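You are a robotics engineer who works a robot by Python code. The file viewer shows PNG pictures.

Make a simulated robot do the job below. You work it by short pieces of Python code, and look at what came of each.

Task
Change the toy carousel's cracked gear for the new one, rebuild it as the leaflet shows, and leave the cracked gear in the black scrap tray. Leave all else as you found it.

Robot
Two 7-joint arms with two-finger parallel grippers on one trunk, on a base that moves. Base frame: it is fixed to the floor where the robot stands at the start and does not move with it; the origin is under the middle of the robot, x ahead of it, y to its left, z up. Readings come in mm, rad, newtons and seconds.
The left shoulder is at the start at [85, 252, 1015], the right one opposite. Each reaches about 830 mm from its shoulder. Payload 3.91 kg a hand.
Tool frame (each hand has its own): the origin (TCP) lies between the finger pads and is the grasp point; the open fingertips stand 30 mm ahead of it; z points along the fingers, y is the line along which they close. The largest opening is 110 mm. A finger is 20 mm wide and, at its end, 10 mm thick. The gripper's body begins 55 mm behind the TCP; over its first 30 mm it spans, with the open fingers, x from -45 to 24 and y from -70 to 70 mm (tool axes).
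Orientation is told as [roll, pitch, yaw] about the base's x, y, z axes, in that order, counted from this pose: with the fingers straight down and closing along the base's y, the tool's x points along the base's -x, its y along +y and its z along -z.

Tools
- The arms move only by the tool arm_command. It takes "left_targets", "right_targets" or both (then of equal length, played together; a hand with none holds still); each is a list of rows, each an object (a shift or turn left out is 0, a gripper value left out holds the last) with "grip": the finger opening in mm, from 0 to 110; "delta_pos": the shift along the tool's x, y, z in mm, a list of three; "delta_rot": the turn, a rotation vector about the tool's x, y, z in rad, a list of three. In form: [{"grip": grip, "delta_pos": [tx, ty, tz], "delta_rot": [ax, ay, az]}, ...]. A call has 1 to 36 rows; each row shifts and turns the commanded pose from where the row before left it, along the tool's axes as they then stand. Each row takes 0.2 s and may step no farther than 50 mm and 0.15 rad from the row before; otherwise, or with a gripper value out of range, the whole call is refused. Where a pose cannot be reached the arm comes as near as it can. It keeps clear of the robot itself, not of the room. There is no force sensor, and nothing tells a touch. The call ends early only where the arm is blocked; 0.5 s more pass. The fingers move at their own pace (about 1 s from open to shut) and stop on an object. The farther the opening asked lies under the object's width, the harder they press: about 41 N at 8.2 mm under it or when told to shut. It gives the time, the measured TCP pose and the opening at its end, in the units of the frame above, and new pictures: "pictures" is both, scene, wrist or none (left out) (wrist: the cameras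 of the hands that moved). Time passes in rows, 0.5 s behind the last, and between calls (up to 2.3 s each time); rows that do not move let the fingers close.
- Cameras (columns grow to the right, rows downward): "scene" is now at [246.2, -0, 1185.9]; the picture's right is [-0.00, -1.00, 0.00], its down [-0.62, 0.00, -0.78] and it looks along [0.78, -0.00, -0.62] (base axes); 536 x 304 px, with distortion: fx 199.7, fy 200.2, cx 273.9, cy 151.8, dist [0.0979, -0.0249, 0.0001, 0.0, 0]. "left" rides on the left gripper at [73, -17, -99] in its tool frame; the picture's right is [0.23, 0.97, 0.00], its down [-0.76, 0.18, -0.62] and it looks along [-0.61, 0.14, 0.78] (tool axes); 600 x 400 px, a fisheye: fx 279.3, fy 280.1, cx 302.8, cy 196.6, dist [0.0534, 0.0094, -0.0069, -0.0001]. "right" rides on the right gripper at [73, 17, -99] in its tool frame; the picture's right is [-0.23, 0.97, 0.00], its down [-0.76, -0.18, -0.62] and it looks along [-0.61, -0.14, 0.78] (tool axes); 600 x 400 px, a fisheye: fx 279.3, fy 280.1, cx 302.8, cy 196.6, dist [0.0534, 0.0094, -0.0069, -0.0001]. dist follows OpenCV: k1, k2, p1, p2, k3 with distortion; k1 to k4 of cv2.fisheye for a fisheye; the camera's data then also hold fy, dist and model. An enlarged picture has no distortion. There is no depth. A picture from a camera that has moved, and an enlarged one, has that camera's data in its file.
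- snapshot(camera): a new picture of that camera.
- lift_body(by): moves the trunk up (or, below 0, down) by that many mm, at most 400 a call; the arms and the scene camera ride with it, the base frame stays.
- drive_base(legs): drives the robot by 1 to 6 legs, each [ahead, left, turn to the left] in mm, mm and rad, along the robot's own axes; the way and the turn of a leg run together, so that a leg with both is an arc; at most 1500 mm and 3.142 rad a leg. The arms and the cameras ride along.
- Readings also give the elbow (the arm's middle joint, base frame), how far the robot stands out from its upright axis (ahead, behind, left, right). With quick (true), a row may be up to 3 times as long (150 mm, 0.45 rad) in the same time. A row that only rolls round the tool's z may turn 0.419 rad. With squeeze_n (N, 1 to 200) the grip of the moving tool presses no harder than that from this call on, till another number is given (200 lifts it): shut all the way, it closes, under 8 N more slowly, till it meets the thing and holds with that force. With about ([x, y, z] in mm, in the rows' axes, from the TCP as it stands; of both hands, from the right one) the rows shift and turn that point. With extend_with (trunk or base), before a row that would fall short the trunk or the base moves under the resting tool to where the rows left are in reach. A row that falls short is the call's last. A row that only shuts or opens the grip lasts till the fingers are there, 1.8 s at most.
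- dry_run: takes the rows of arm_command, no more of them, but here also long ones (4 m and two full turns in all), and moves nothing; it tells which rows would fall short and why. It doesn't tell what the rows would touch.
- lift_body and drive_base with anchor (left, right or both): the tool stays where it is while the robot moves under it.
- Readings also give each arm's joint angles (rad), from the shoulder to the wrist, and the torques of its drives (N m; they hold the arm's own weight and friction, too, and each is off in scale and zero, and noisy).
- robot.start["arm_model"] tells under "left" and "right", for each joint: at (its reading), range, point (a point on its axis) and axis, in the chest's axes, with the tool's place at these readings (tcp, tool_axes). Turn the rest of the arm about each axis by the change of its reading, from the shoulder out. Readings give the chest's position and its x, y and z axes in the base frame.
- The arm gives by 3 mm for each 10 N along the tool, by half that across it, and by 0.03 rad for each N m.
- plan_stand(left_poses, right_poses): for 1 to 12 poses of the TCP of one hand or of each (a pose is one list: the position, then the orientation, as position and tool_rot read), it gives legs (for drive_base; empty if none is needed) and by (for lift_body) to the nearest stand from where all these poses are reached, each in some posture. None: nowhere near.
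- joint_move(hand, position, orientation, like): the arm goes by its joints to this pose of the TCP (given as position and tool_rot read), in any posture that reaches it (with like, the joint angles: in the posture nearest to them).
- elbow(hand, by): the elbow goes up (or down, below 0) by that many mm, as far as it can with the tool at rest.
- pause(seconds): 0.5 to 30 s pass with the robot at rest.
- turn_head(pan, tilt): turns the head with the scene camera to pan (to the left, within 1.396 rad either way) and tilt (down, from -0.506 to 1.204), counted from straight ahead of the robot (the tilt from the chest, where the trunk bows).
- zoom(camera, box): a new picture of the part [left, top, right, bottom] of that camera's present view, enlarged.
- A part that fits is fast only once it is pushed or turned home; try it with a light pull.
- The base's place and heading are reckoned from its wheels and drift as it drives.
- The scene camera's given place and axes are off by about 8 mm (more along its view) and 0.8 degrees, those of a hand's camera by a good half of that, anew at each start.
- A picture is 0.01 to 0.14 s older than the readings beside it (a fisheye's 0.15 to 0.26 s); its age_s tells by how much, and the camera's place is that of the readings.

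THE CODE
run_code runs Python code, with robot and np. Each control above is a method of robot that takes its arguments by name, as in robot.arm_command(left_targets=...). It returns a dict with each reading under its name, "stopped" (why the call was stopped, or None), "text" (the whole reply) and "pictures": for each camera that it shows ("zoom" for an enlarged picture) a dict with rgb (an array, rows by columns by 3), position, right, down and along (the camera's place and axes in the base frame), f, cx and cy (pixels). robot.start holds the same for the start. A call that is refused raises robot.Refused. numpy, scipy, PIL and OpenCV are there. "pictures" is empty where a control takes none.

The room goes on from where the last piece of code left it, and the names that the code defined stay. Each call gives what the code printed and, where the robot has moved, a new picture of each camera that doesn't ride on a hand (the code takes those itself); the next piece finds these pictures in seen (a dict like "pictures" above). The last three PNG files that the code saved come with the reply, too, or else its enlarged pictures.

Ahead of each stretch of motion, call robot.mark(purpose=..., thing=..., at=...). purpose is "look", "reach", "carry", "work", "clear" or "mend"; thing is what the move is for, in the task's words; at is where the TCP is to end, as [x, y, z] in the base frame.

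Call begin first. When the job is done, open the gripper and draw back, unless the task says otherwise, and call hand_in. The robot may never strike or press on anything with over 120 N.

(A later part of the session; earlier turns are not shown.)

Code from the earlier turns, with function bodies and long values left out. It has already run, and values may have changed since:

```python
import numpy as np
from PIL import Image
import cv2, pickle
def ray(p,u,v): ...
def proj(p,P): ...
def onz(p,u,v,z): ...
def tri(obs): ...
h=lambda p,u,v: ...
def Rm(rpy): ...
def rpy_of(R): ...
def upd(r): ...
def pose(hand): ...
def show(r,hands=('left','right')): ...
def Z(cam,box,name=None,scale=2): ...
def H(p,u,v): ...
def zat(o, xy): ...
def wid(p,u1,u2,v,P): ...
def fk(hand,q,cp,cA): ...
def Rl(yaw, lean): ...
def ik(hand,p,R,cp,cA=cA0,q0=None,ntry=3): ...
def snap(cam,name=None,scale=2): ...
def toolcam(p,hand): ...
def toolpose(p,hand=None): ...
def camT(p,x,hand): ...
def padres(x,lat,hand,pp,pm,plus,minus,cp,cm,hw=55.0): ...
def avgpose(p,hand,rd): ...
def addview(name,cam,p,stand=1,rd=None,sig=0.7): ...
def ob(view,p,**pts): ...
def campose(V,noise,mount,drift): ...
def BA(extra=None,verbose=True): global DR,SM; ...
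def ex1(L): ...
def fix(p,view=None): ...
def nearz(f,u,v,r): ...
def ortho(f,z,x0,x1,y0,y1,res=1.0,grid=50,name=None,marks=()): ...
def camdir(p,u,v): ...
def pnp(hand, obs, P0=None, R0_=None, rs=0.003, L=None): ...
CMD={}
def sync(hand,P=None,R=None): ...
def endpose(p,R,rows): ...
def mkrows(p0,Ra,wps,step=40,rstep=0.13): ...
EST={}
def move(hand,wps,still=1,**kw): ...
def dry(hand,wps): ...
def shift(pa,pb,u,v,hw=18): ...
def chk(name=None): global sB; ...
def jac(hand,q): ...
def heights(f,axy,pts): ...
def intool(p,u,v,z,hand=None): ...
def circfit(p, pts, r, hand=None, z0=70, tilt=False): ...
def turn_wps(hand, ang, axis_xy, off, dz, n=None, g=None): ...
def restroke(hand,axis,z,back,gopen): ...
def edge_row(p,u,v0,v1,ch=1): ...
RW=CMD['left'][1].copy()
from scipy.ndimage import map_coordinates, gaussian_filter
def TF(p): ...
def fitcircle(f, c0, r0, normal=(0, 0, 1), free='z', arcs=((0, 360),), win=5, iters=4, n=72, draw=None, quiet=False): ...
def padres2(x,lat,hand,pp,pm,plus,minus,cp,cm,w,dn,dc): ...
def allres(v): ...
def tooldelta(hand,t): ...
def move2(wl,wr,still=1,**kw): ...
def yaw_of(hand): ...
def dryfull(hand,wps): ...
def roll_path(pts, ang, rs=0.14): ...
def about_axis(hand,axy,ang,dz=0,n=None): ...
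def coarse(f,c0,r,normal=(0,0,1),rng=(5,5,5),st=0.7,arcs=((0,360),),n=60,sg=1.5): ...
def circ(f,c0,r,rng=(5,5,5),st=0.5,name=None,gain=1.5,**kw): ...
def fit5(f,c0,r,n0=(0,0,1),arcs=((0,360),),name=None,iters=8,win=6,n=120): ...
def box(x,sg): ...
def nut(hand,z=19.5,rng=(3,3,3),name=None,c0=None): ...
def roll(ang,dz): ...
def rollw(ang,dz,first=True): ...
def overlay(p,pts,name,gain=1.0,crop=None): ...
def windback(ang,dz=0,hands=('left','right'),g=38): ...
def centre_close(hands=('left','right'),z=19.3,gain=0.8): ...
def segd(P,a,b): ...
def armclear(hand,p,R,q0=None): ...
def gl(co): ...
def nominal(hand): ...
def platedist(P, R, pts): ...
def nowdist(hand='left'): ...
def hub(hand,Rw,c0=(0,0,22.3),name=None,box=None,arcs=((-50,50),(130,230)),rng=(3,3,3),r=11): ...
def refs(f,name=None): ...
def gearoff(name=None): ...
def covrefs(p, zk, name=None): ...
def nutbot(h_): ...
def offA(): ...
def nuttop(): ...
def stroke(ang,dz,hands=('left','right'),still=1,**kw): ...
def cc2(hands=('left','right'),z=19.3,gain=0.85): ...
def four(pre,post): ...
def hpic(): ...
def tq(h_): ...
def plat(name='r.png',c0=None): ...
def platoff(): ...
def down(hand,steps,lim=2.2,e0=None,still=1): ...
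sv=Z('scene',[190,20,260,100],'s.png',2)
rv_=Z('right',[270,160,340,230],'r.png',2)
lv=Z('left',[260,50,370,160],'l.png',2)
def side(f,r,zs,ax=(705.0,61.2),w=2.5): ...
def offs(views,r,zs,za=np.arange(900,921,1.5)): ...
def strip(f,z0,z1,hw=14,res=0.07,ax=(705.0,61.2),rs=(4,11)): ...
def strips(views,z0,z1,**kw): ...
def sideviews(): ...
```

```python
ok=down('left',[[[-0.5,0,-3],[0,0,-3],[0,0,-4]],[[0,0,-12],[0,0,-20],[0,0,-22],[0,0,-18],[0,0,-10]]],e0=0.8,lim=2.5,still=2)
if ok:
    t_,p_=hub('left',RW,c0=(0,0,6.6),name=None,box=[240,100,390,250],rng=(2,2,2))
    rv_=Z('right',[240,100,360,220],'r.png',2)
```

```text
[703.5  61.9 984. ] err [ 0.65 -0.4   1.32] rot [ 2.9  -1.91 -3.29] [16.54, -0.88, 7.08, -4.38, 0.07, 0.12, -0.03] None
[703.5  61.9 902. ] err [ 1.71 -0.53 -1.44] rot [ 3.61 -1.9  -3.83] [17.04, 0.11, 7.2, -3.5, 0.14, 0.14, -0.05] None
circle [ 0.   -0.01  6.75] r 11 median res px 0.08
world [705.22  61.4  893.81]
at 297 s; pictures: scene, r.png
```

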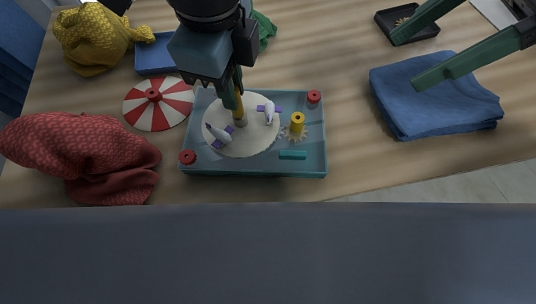

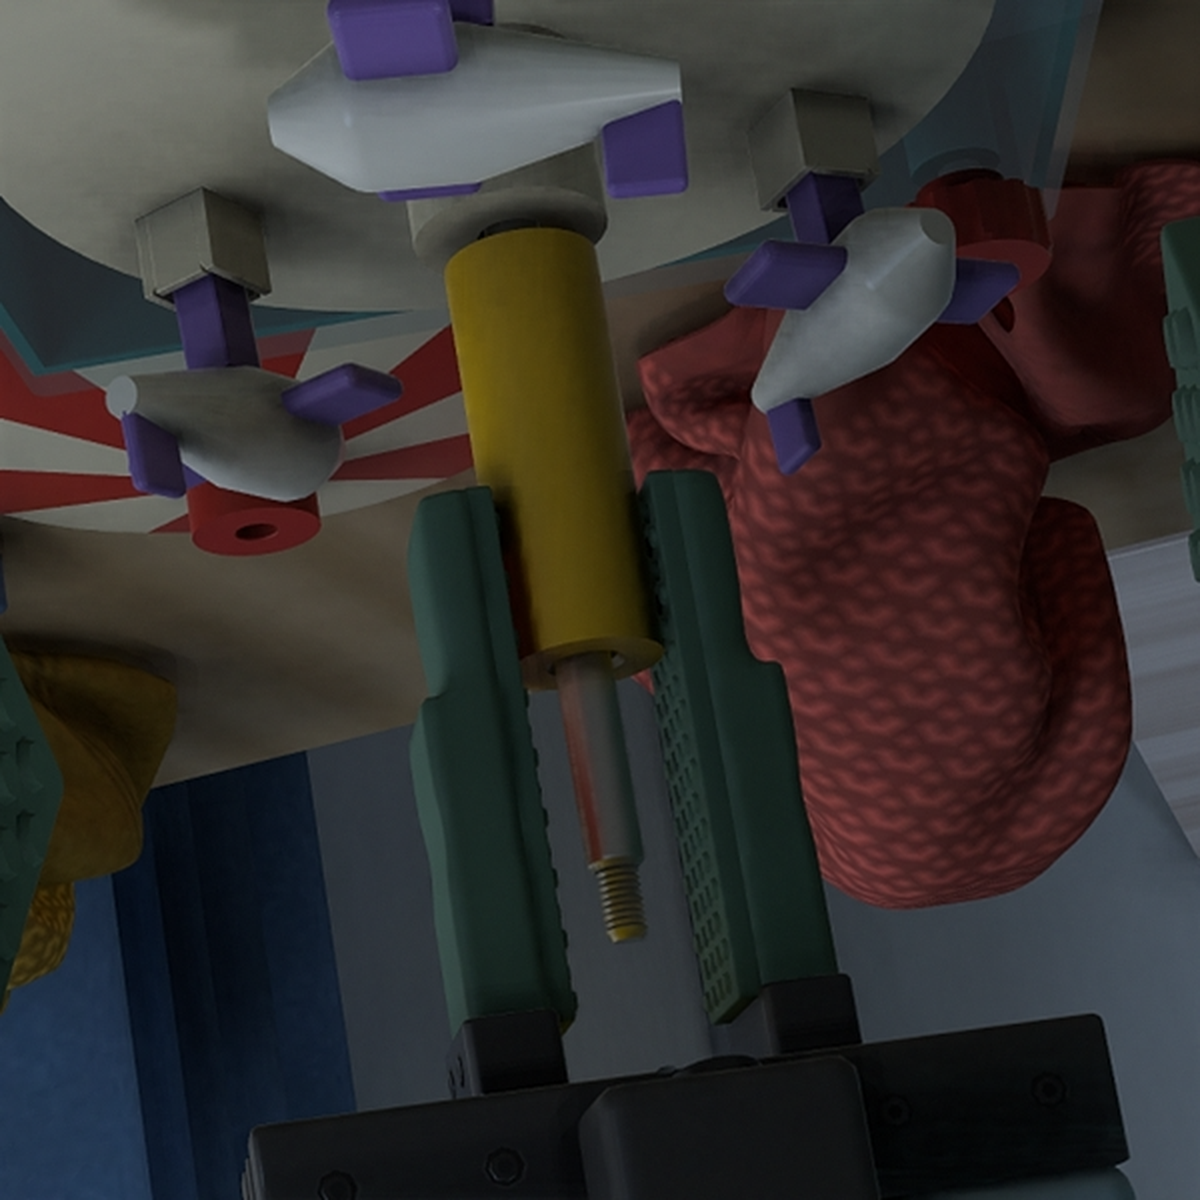

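```python
down('left',[[[0,0,-3],[0,0,-2.3]]],still=2)
t_,p_=hub('left',RW,c0=(0,0,6.6),name=None,box=[240,100,390,250],rng=(2,2,2))
rv_=Z('right',[265,105,325,165],'r.png',2)
```

```text
[703.5  61.9 896.7] err [ 0.87 -0.57  0.39] rot [ 3.23 -2.01 -3.79] [17.14, -0.94, 7.1, -3.53, 0.08, 0.08, -0.01] None
circle [ 0.03 -0.    6.7 ] r 11 median res px 0.06
world [704.39  61.38 890.39]
at 298 s; pictures: scene, r.png
```

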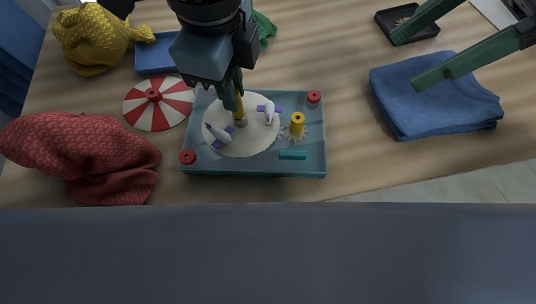

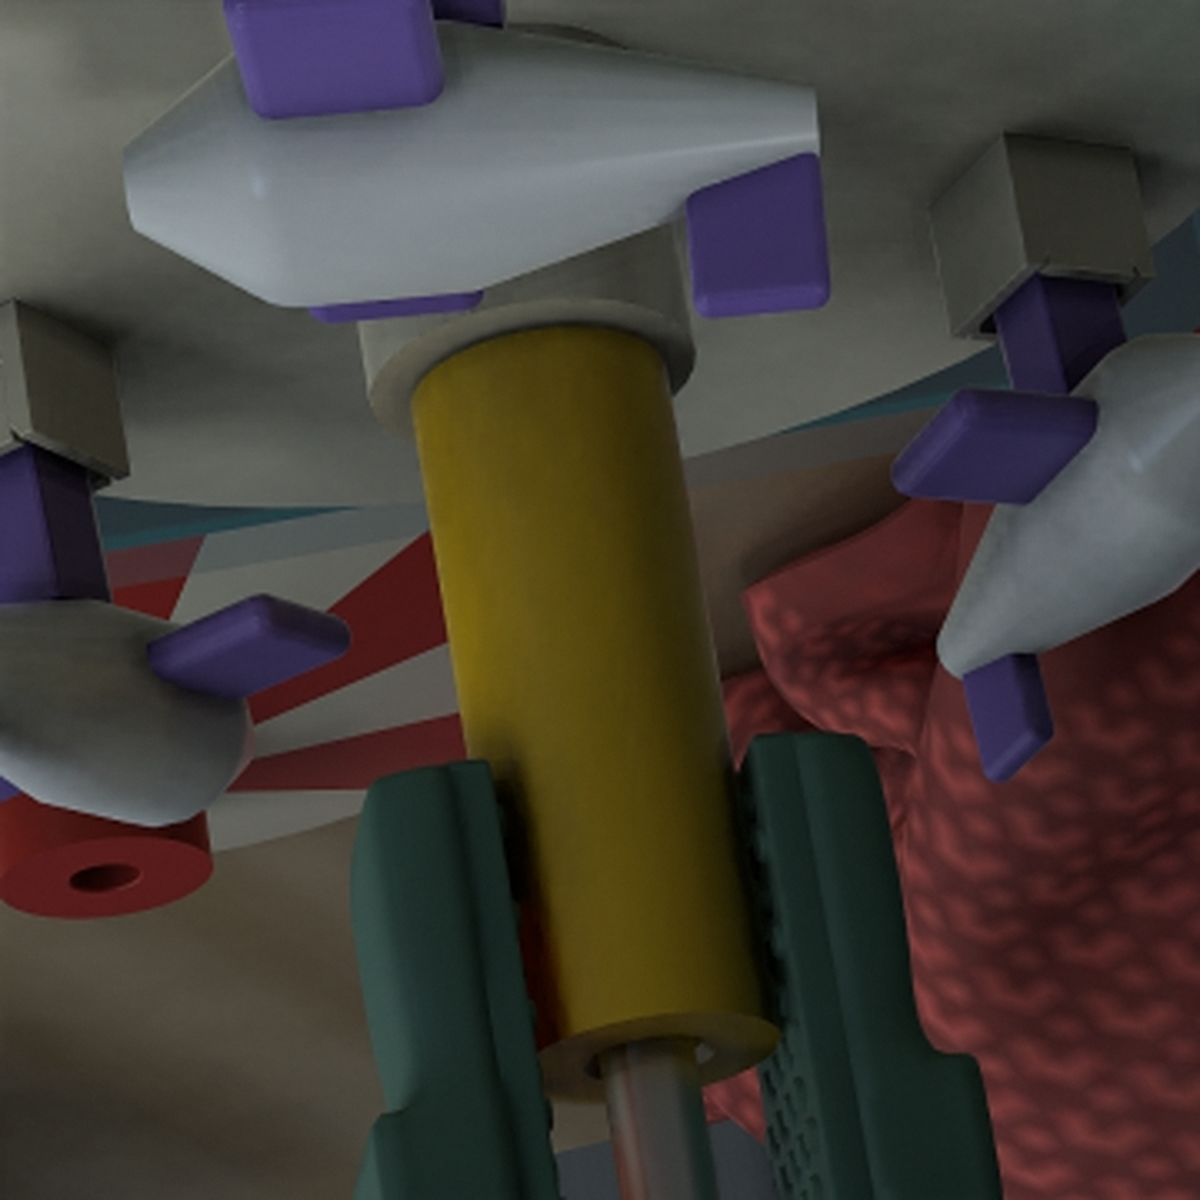

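```python
down('left',[[[0,0,-1.4]]],still=0)
robot.mark(purpose='clear',thing='yellow sleeve',at=[713,93,925])
xt_=RW[:,0]
move('left',[dict(g=40),dict(d=[0,0,14]),dict(d=10*xt_+[0,0,14]),dict(d=28*xt_+[0,0,4])],still=0)
robot.mark(purpose='reach',thing='canopy',at=[783,251.6,807.5])
move('left',[dict(p=[750,170,915],step=44),dict(p=[776,235,885],step=40),dict(p=[782,251.5,848],step=25)],still=3)
lc_=Z('left',[230,50,390,210],None,2)
c_c=circ(fix(lc_),np.array([783,251.3,791.6]),14,rng=(4,4,4),name='l.png')
rv_=Z('right',[240,100,360,220],'r.png',2)
```

```text
[703.5  61.9 895.3] err [ 0.73 -0.37  0.63] rot [ 3.32 -3.27 -2.03] [16.71, -0.88, 6.92, -3.58, 0.13, 0.16, -0.09] None
left cmd [713.36  98.6  927.3 ] est [713.3   98.76 928.16] err [-0.05  0.16  0.86] rot err mrad [ 0.6  -2.14 -3.74] w 40.5 stopped None
   q [2.623, 0.532, -1.745, 1.995, -1.203, 1.471, 2.714] tau [17.48, -1.37, 6.8, -3.74, 0.04, 0.16, 0.0] chest [344.3, 0.2, 1025.7] t 300.3
left cmd [782.  251.5 848. ] est [783.22 250.87 848.64] err [ 1.22 -0.63  0.64] rot err mrad [ 2.62 -2.58 -3.27] w 40.5 stopped None
   q [2.466, 0.867, -1.876, 1.894, -1.424, 1.436, 2.292] tau [17.79, -2.93, 7.58, -2.04, 0.05, 0.08, 0.02] chest [345.1, 0.9, 1028.9] t 302.2
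circle [782.32 250.64 791.99] r 14 median res px 0.11
at 302 s; pictures: scene, l.png, r.png
```

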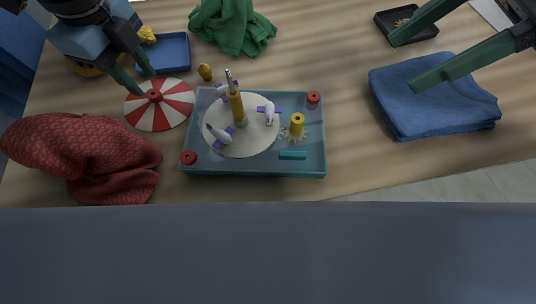

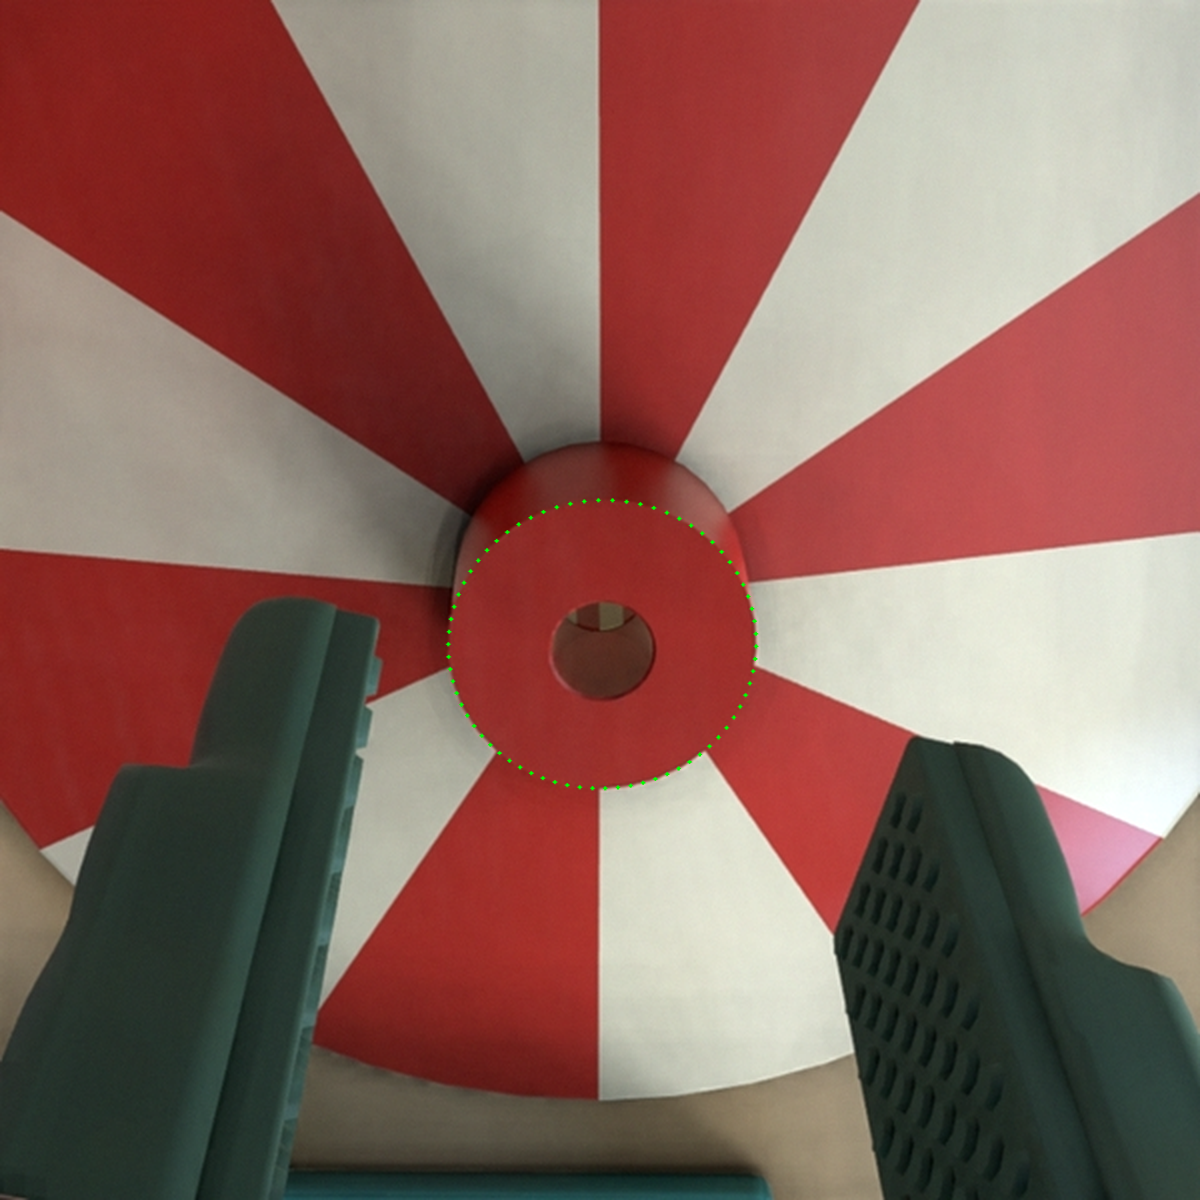

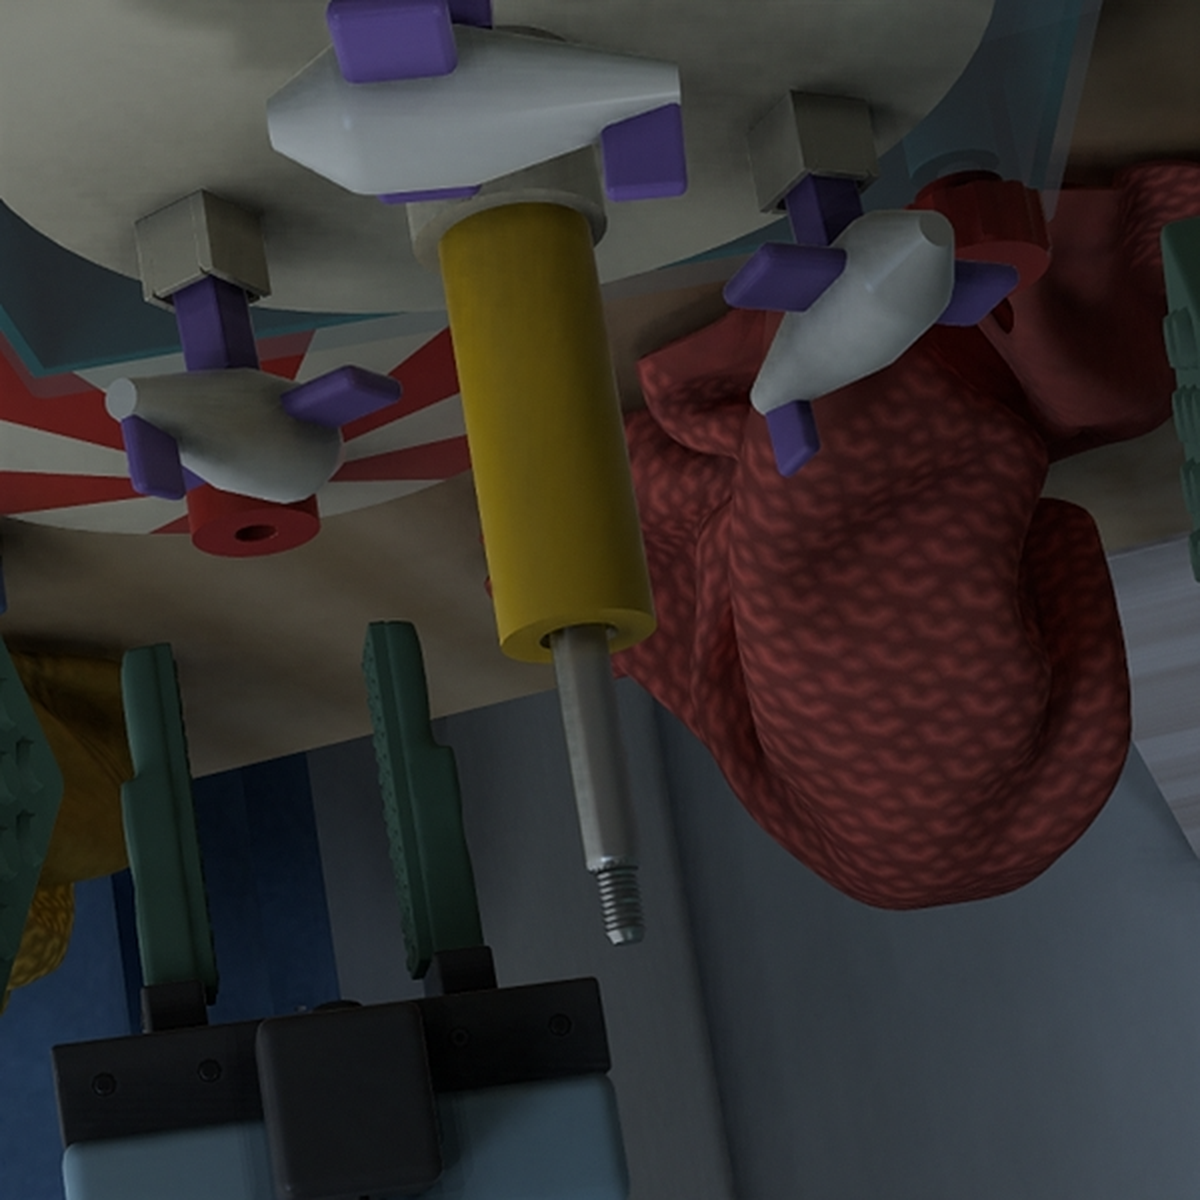

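```python
d_=c_c+[0,0,16.6]-EST['left'][0]
move('left',[dict(d=d_*[1,1,.6],step=35),dict(d=d_*[0,0,.4])],still=3)
t_,p_=hub('left',RW,c0=(0,0,16.5),name='l.png',box=[240,90,390,240],arcs=((0,360),),rng=(4,4,4),r=14)
```

```text
left cmd [781.1  251.27 807.96] est [782.81 250.51 807.86] err [ 1.71 -0.76 -0.09] rot err mrad [ 3.59 -1.78 -2.28] w 40.5 stopped None
   q [2.391, 0.864, -1.901, 1.895, -1.496, 1.37, 2.304] tau [17.58, -1.76, 7.77, -1.51, 0.05, 0.01, -0.02] chest [345.0, 0.9, 1028.9] t 303.3
circle [ 0.05 -0.75 16.24] r 14 median res px 0.1
world [782.13 250.82 791.63]
at 303 s; pictures: scene, l.png
```

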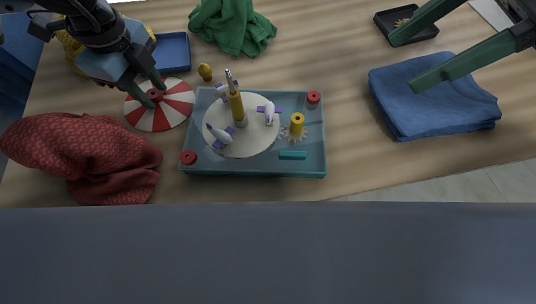

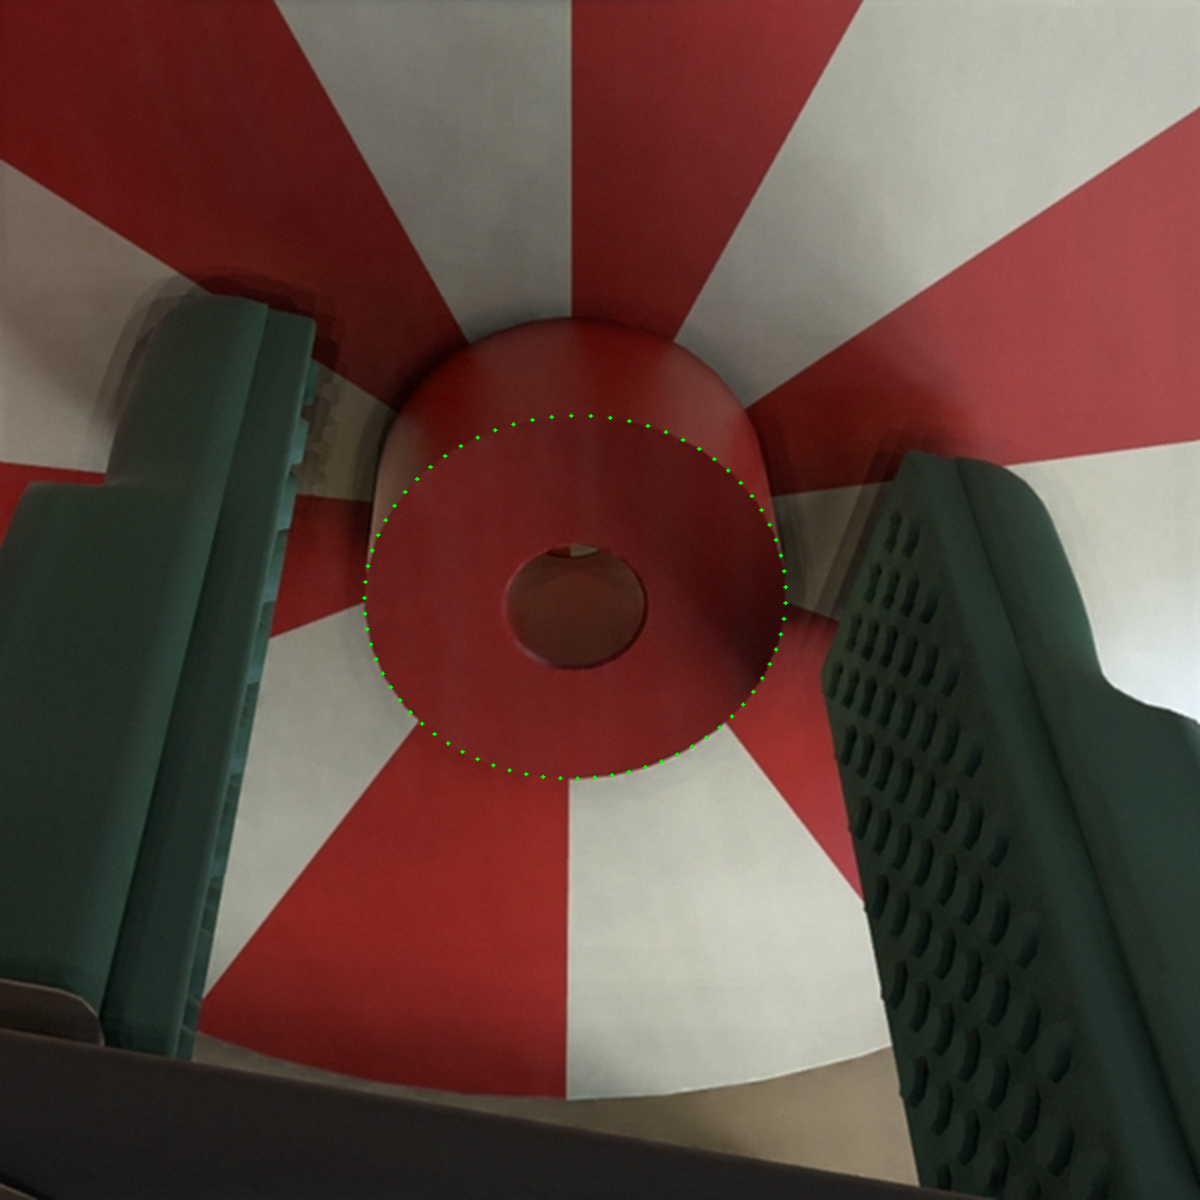

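```python
move('left',[dict(d=0.8*tooldelta('left',[t_[0],t_[1],0]),g=33),dict(g=0)],still=1)
robot.mark(purpose='carry',thing='canopy',at=[704.5,61,938])
tg_=np.array([703.7,61.7,989.5])
wS=[dict(d=[0,0,12]),dict(d=[0,0,70],step=38),dict(p=[770,215,965],step=44),dict(p=[748,165,1000],step=35),dict(p=tg_+[8,20,10],step=45),dict(p=tg_+[1,3,5],step=20),dict(p=tg_,step=10)]
dryfull('left',wS+[dict(p=tg_-[0,0,52],step=30)])
move('left',wS,still=3)
CT_,p_=hub('left',RW,c0=(0,0,16.3),name=None,box=[240,90,390,240],rng=(2,2,2),r=14)
sv=Z('scene',[150,10,300,130],'s.png',2);rv_=Z('right',[230,130,380,240],'r.png',2)
```

```text
left cmd [780.53 251.47 807.96] est [782.5  250.84 808.65] err [ 1.96 -0.63  0.69] rot err mrad [ 4.09 -0.6  -2.89] w 26.9 stopped None
   q [2.391, 0.866, -1.901, 1.899, -1.496, 1.372, 2.307] tau [17.45, -2.38, 7.5, -1.71, -0.11, 0.13, 0.01] chest [345.0, 0.9, 1028.9] t 304.5
14 every row is in reach
left cmd [703.7  61.7 989.5] est [704.15  60.78 987.79] err [ 0.45 -0.92 -1.71] rot err mrad [ 3.2  -1.86 -3.2 ] w 26.9 stopped None
   q [2.716, 0.421, -1.674, 1.885, -1.073, 1.543, 2.733] tau [16.76, 0.26, 7.19, -4.58, 0.04, 0.08, -0.07] chest [344.3, -0.1, 1027.0] t 307.6
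circle [ 0.37 -0.01 16.07] r 14 median res px 0.12
world [704.27  61.18 971.73]
at 308 s; pictures: scene, s.png, r.png
```

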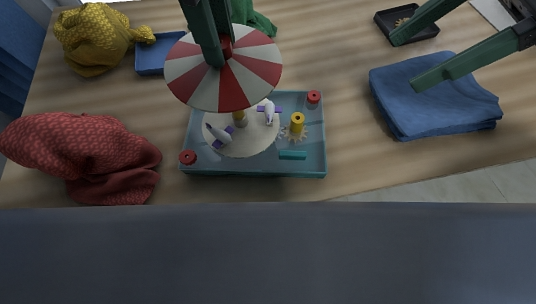

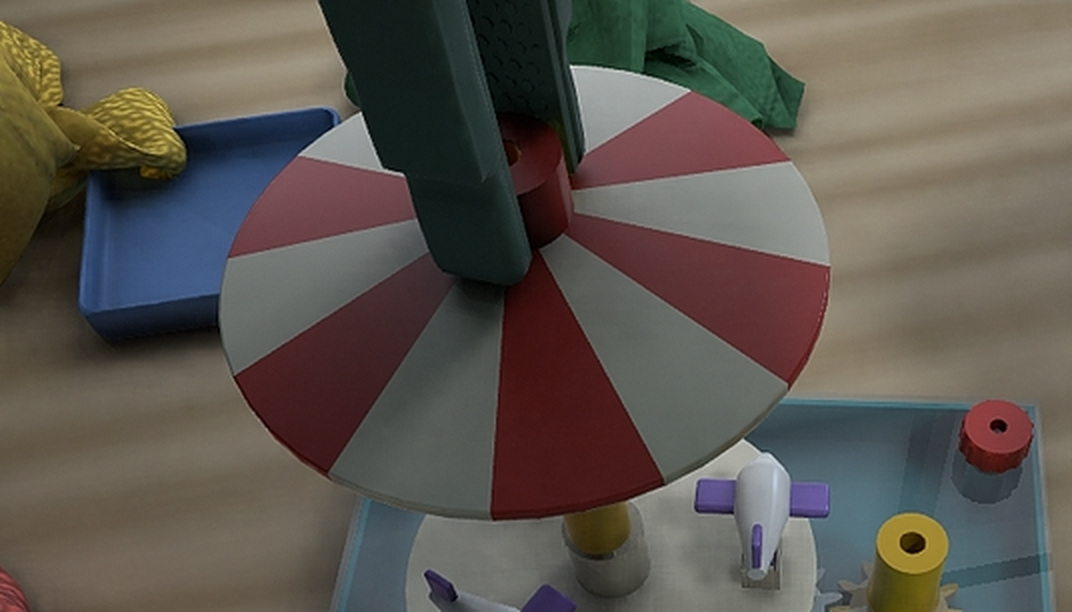

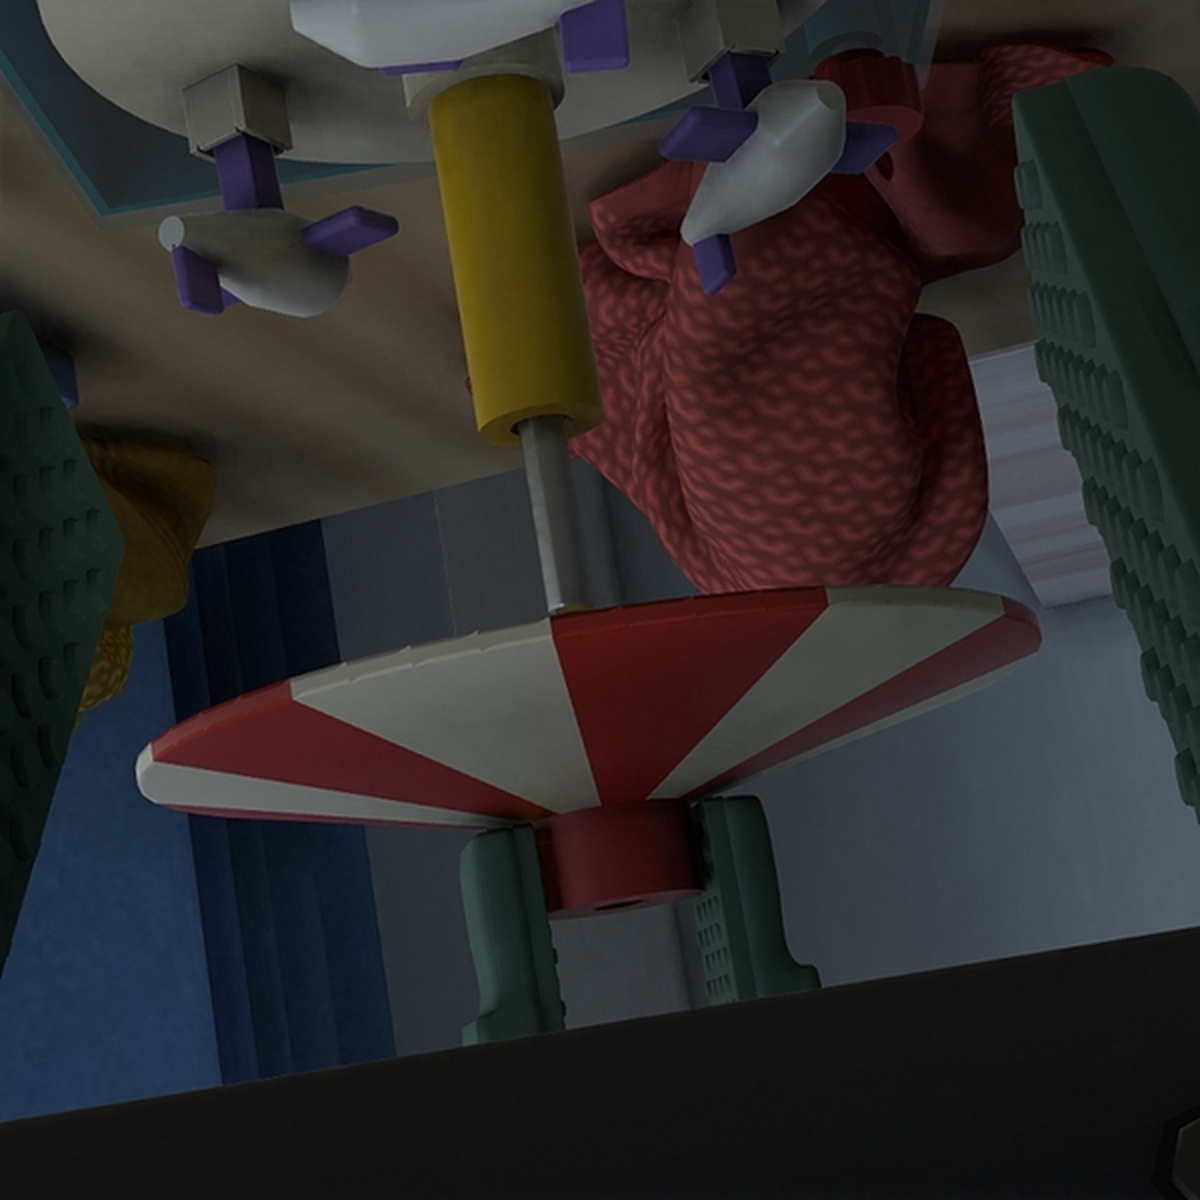

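```python
def wide(f,z0,z1,zc0,zc1,R=70):
    o=f['position'];v=np.array([705-o[0],61.2-o[1],0.]);D=np.linalg.norm(v);v/=D;n=np.array([-v[1],v[0],0]);Re=R*D/np.sqrt(D*D-R*R);res=0.06;ims=[]
    for cen,(a,b),hw in ((-Re,(z0,z1),5),(0,(zc0,zc1),14),(Re,(z0,z1),5)):
        ts=cen+np.arange(-hw,hw,res);zs=np.linspace(b,a,400);P=np.array([705,61.2,0])+ts[None,:,None]*n+zs[:,None,None]*np.array([0,0,1.])
        uv=proj(f,P.reshape(-1,3)).astype(np.float32).reshape(P.shape[:2]+(2,));im=cv2.remap(np.ascontiguousarray(f['rgb']),uv[...,0],uv[...,1],cv2.INTER_CUBIC)
        im=np.clip(im.astype(float)*(125/max(im.mean(),1)),0,255).astype(np.uint8)
        for r in ((0,) if cen else (-11,-4,4,11)): im[::5,int(round((r+hw)/res))]=(0,255,0)
        ims+=[im,np.zeros((400,4,3),np.uint8)]
    print(n);return np.hstack(ims)
Image.fromarray(np.vstack([wide(fix(sv),905,945,825,850),wide(fix(rv_),925,955,870,920)])).save('o.png')
```

```text
[-0.27  0.96  0.  ]
[-1.    0.07  0.  ]
at 308 s; pictures: o.png
```

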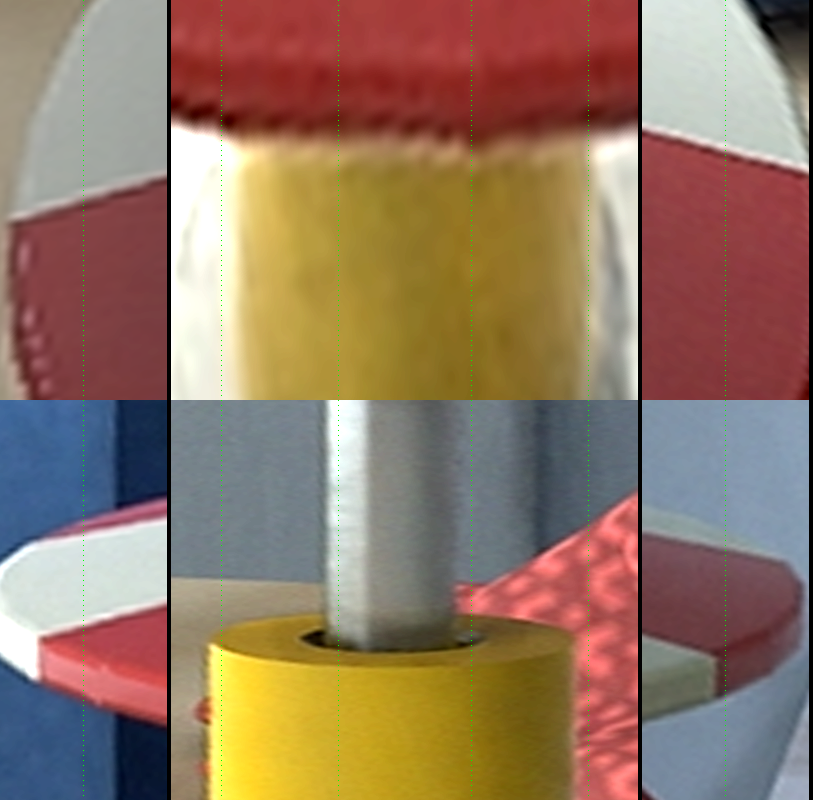

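```python
Image.fromarray(np.vstack([wide(fix(sv),895,945,825,850,R=74.3),wide(fix(rv_),925,955,870,920,R=74.3)])).save('o.png')
```

```text
[-0.27  0.96  0.  ]
[-1.    0.07  0.  ]
at 308 s; pictures: o.png
```

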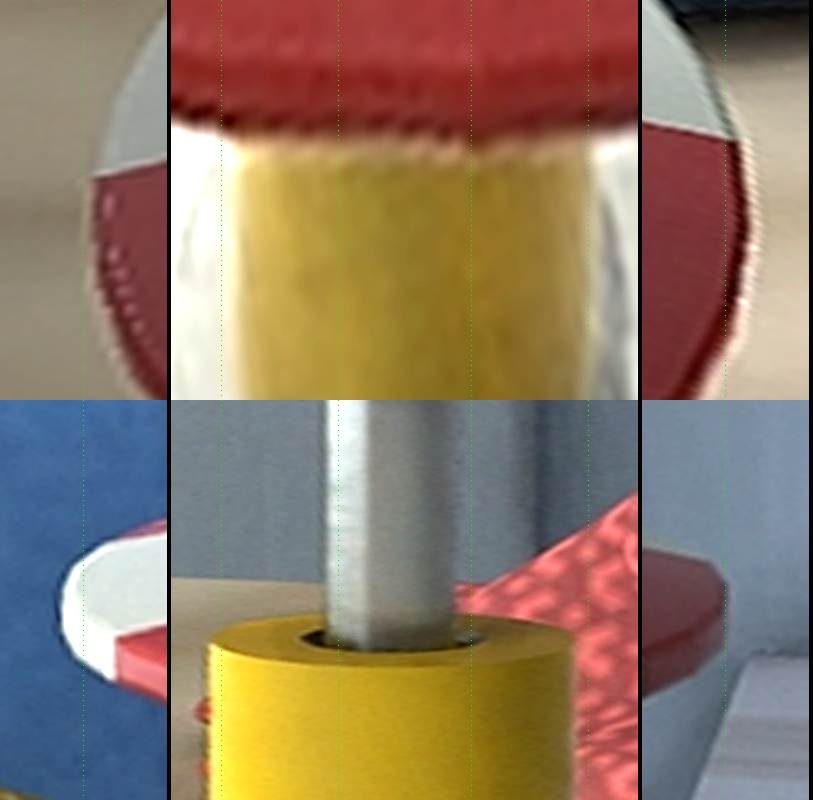

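```python
ok=down('left',[[[0.2,-0.35,-3],[0,0,-3.5],[0,0,-3.5]],[[0,0,-4],[0,0,-3],[0,0,-4]],[[0,0,-10],[0,0,-10],[0,0,-5]]],e0=-0.3,lim=2.6,still=1)
t_,p_=hub('left',RW,c0=(0,0,16.3),name='l.png',box=[240,90,390,240],rng=(2,2,2),r=14)
rv_=Z('right',[230,110,380,240],'r.png',2)
```

```text
[703.9   61.35 979.5 ] err [ 0.98 -0.46 -0.19] rot [ 2.33 -1.66 -3.87] [16.61, -0.69, 6.97, -4.49, -0.01, -0.05, -0.01] None
[703.9   61.35 968.5 ] err [ 1.31 -0.26 -1.08] rot [ 3.15 -0.88 -2.39] [17.4, -0.26, 7.04, -4.23, -0.09, -0.02, 0.01] None
[703.9   61.35 943.5 ] err [ 0.12  0.06 -0.04] rot [ 3.58 -2.38 -3.61] [17.1, 0.08, 7.11, -3.87, 0.01, -0.01, -0.01] None
circle [ 0.36 -0.   16.09] r 14 median res px 0.12
world [704.15  61.82 927.37]
at 311 s; pictures: scene, l.png, r.png
```

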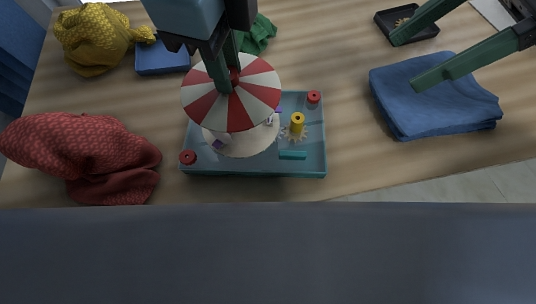

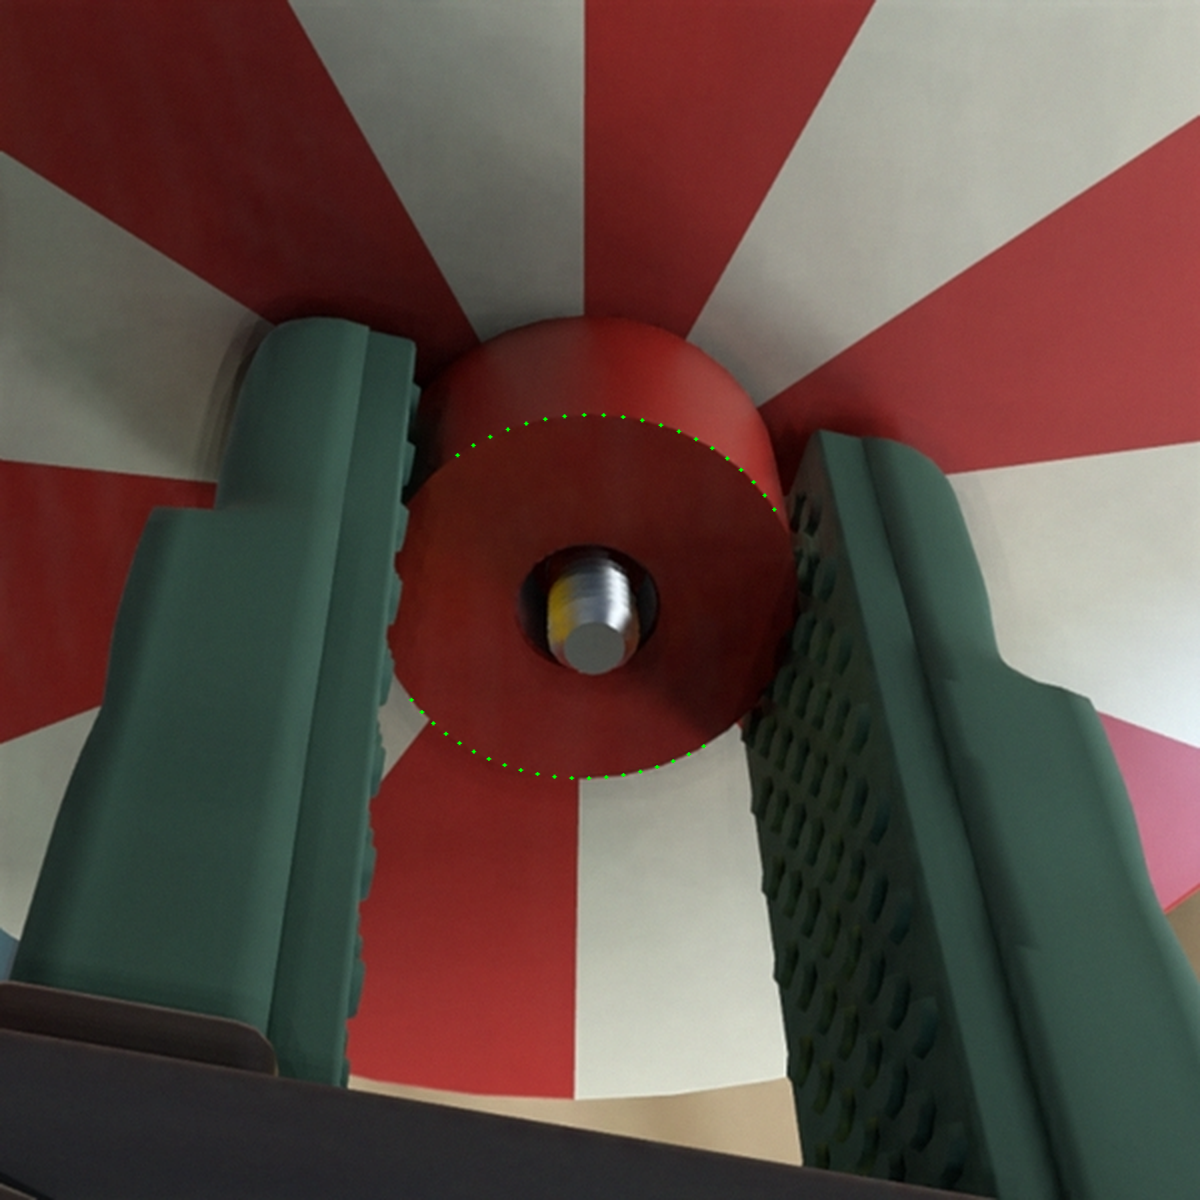

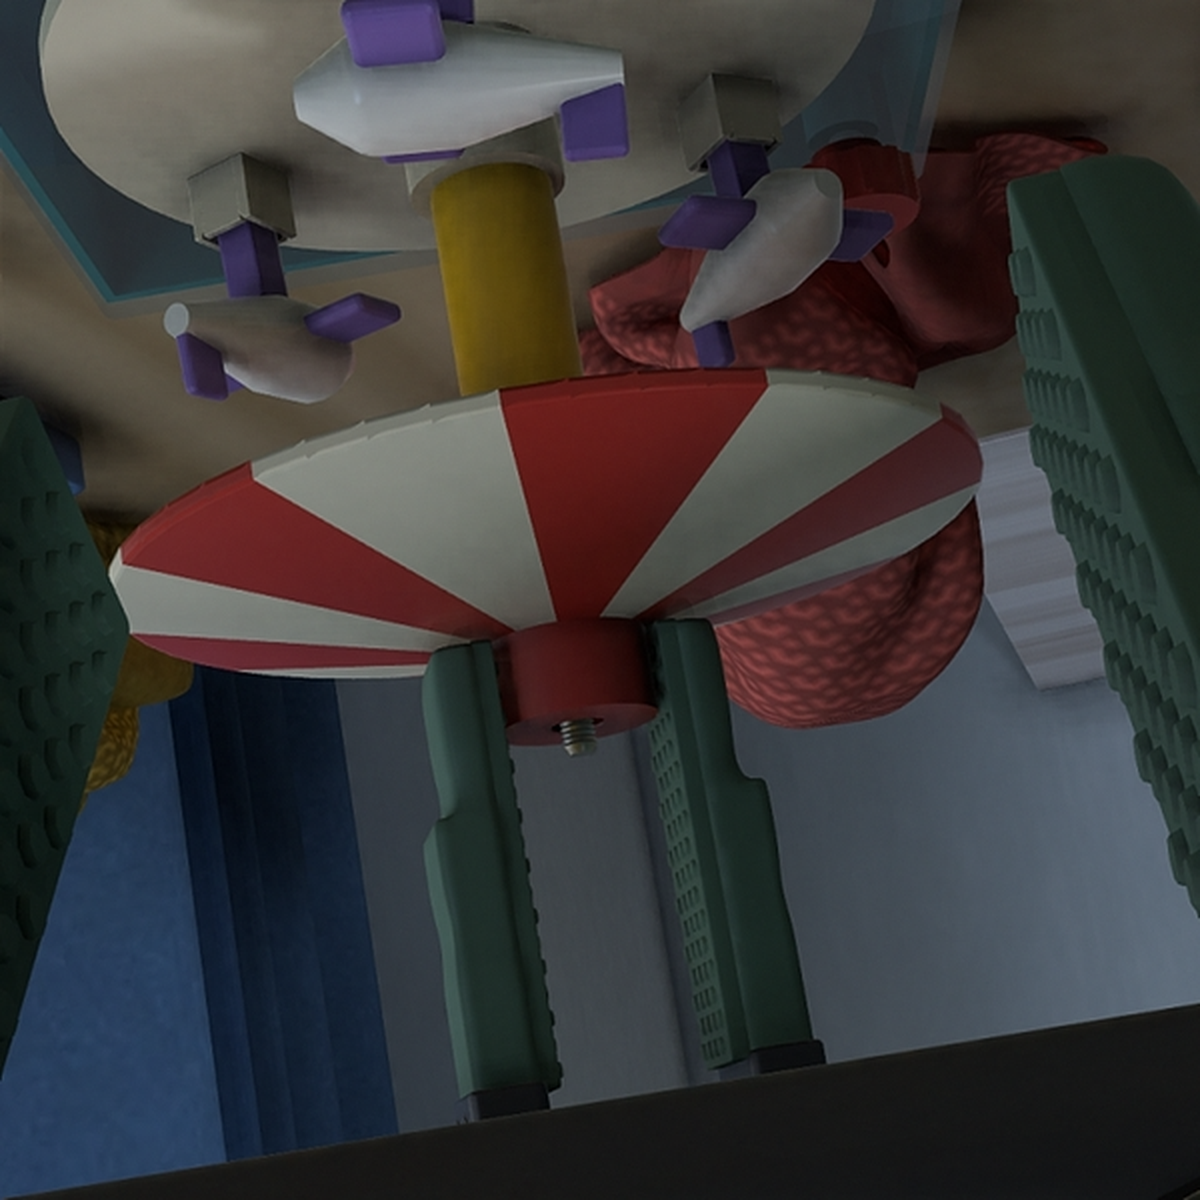

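```python
down('left',[[[0.1,0,-3.5],[0,0,-2.9]]],still=2)
t_,p_=hub('left',RW,c0=(0,0,16.3),name='l.png',box=[240,90,390,240],rng=(2,2,2),r=14)
```

```text
[704.    61.35 937.1 ] err [ 1.12 -1.11  0.48] rot [ 3.58 -1.3  -2.81] [16.4, -0.77, 6.72, -3.96, -0.02, 0.05, -0.04] None
circle [ 0.34  0.01 16.12] r 14 median res px 0.13
world [705.24  60.62 921.47]
at 311 s; pictures: scene, l.png
```

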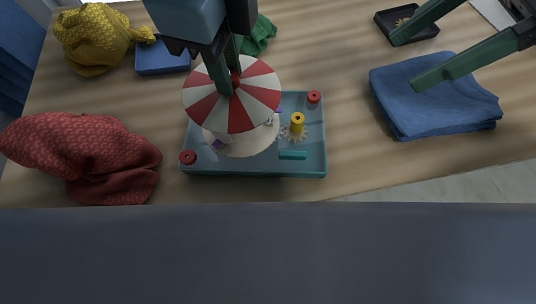

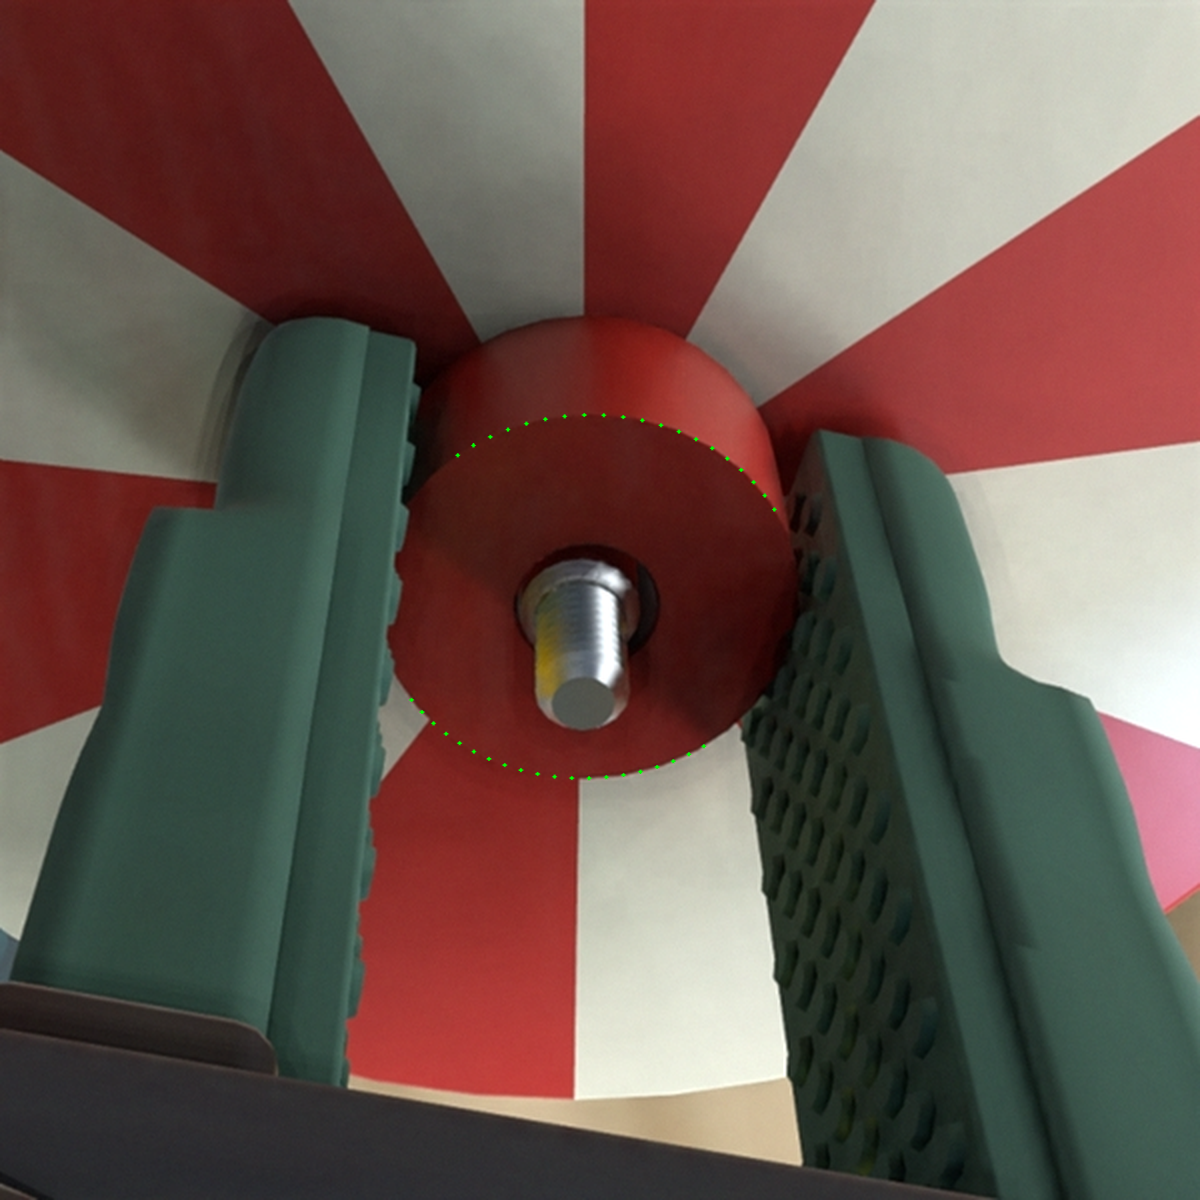

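```python
robot.mark(purpose='clear',thing='canopy',at=[708,64,978])
move('left',[dict(d=[0,0,-0.5]),dict(g=42),dict(d=[0,0,14]),dict(d=[3,2,26])],still=0)
robot.mark(purpose='reach',thing='finial',at=[859,156,797])
wS=[dict(p=[760,98,985],step=35),dict(p=[838,145,950],step=40),dict(p=[857,155,905],step=40),dict(p=[857.5,156,852],step=28)]
dryfull('left',wS+[dict(p=[858,156,797])])
move('left',wS,still=3)
lf_=Z('left',[250,70,370,190],'l.png',2)
sF=Z('scene',[170,45,300,150],'s.png',2)
rv_=Z('right',[255,150,345,230],'r.png',2)
```

```text
left cmd [707.    63.35 976.6 ] est [707.13  62.78 977.09] err [ 0.13 -0.57  0.49] rot err mrad [ 3.26 -2.31 -3.42] w 41.8 stopped None
   q [2.7, 0.424, -1.695, 1.895, -1.094, 1.52, 2.731] tau [16.63, -0.24, 6.53, -4.36, 0.03, 0.02, 0.01] chest [344.2, -0.2, 1027.1] t 312.8
11 every row is in reach
left cmd [857.5 156.  852. ] est [858.85 155.48 853.04] err [ 1.35 -0.52  1.04] rot err mrad [ 3.23 -2.05 -2.86] w 41.8 stopped None
   q [2.426, 0.501, -1.859, 1.51, -1.346, 1.424, 2.265] tau [21.18, -1.12, 7.2, -2.62, 0.09, 0.03, -0.03] chest [344.2, -0.1, 1027.5] t 315.3
at 315 s; pictures: scene, l.png, s.png, r.png
```

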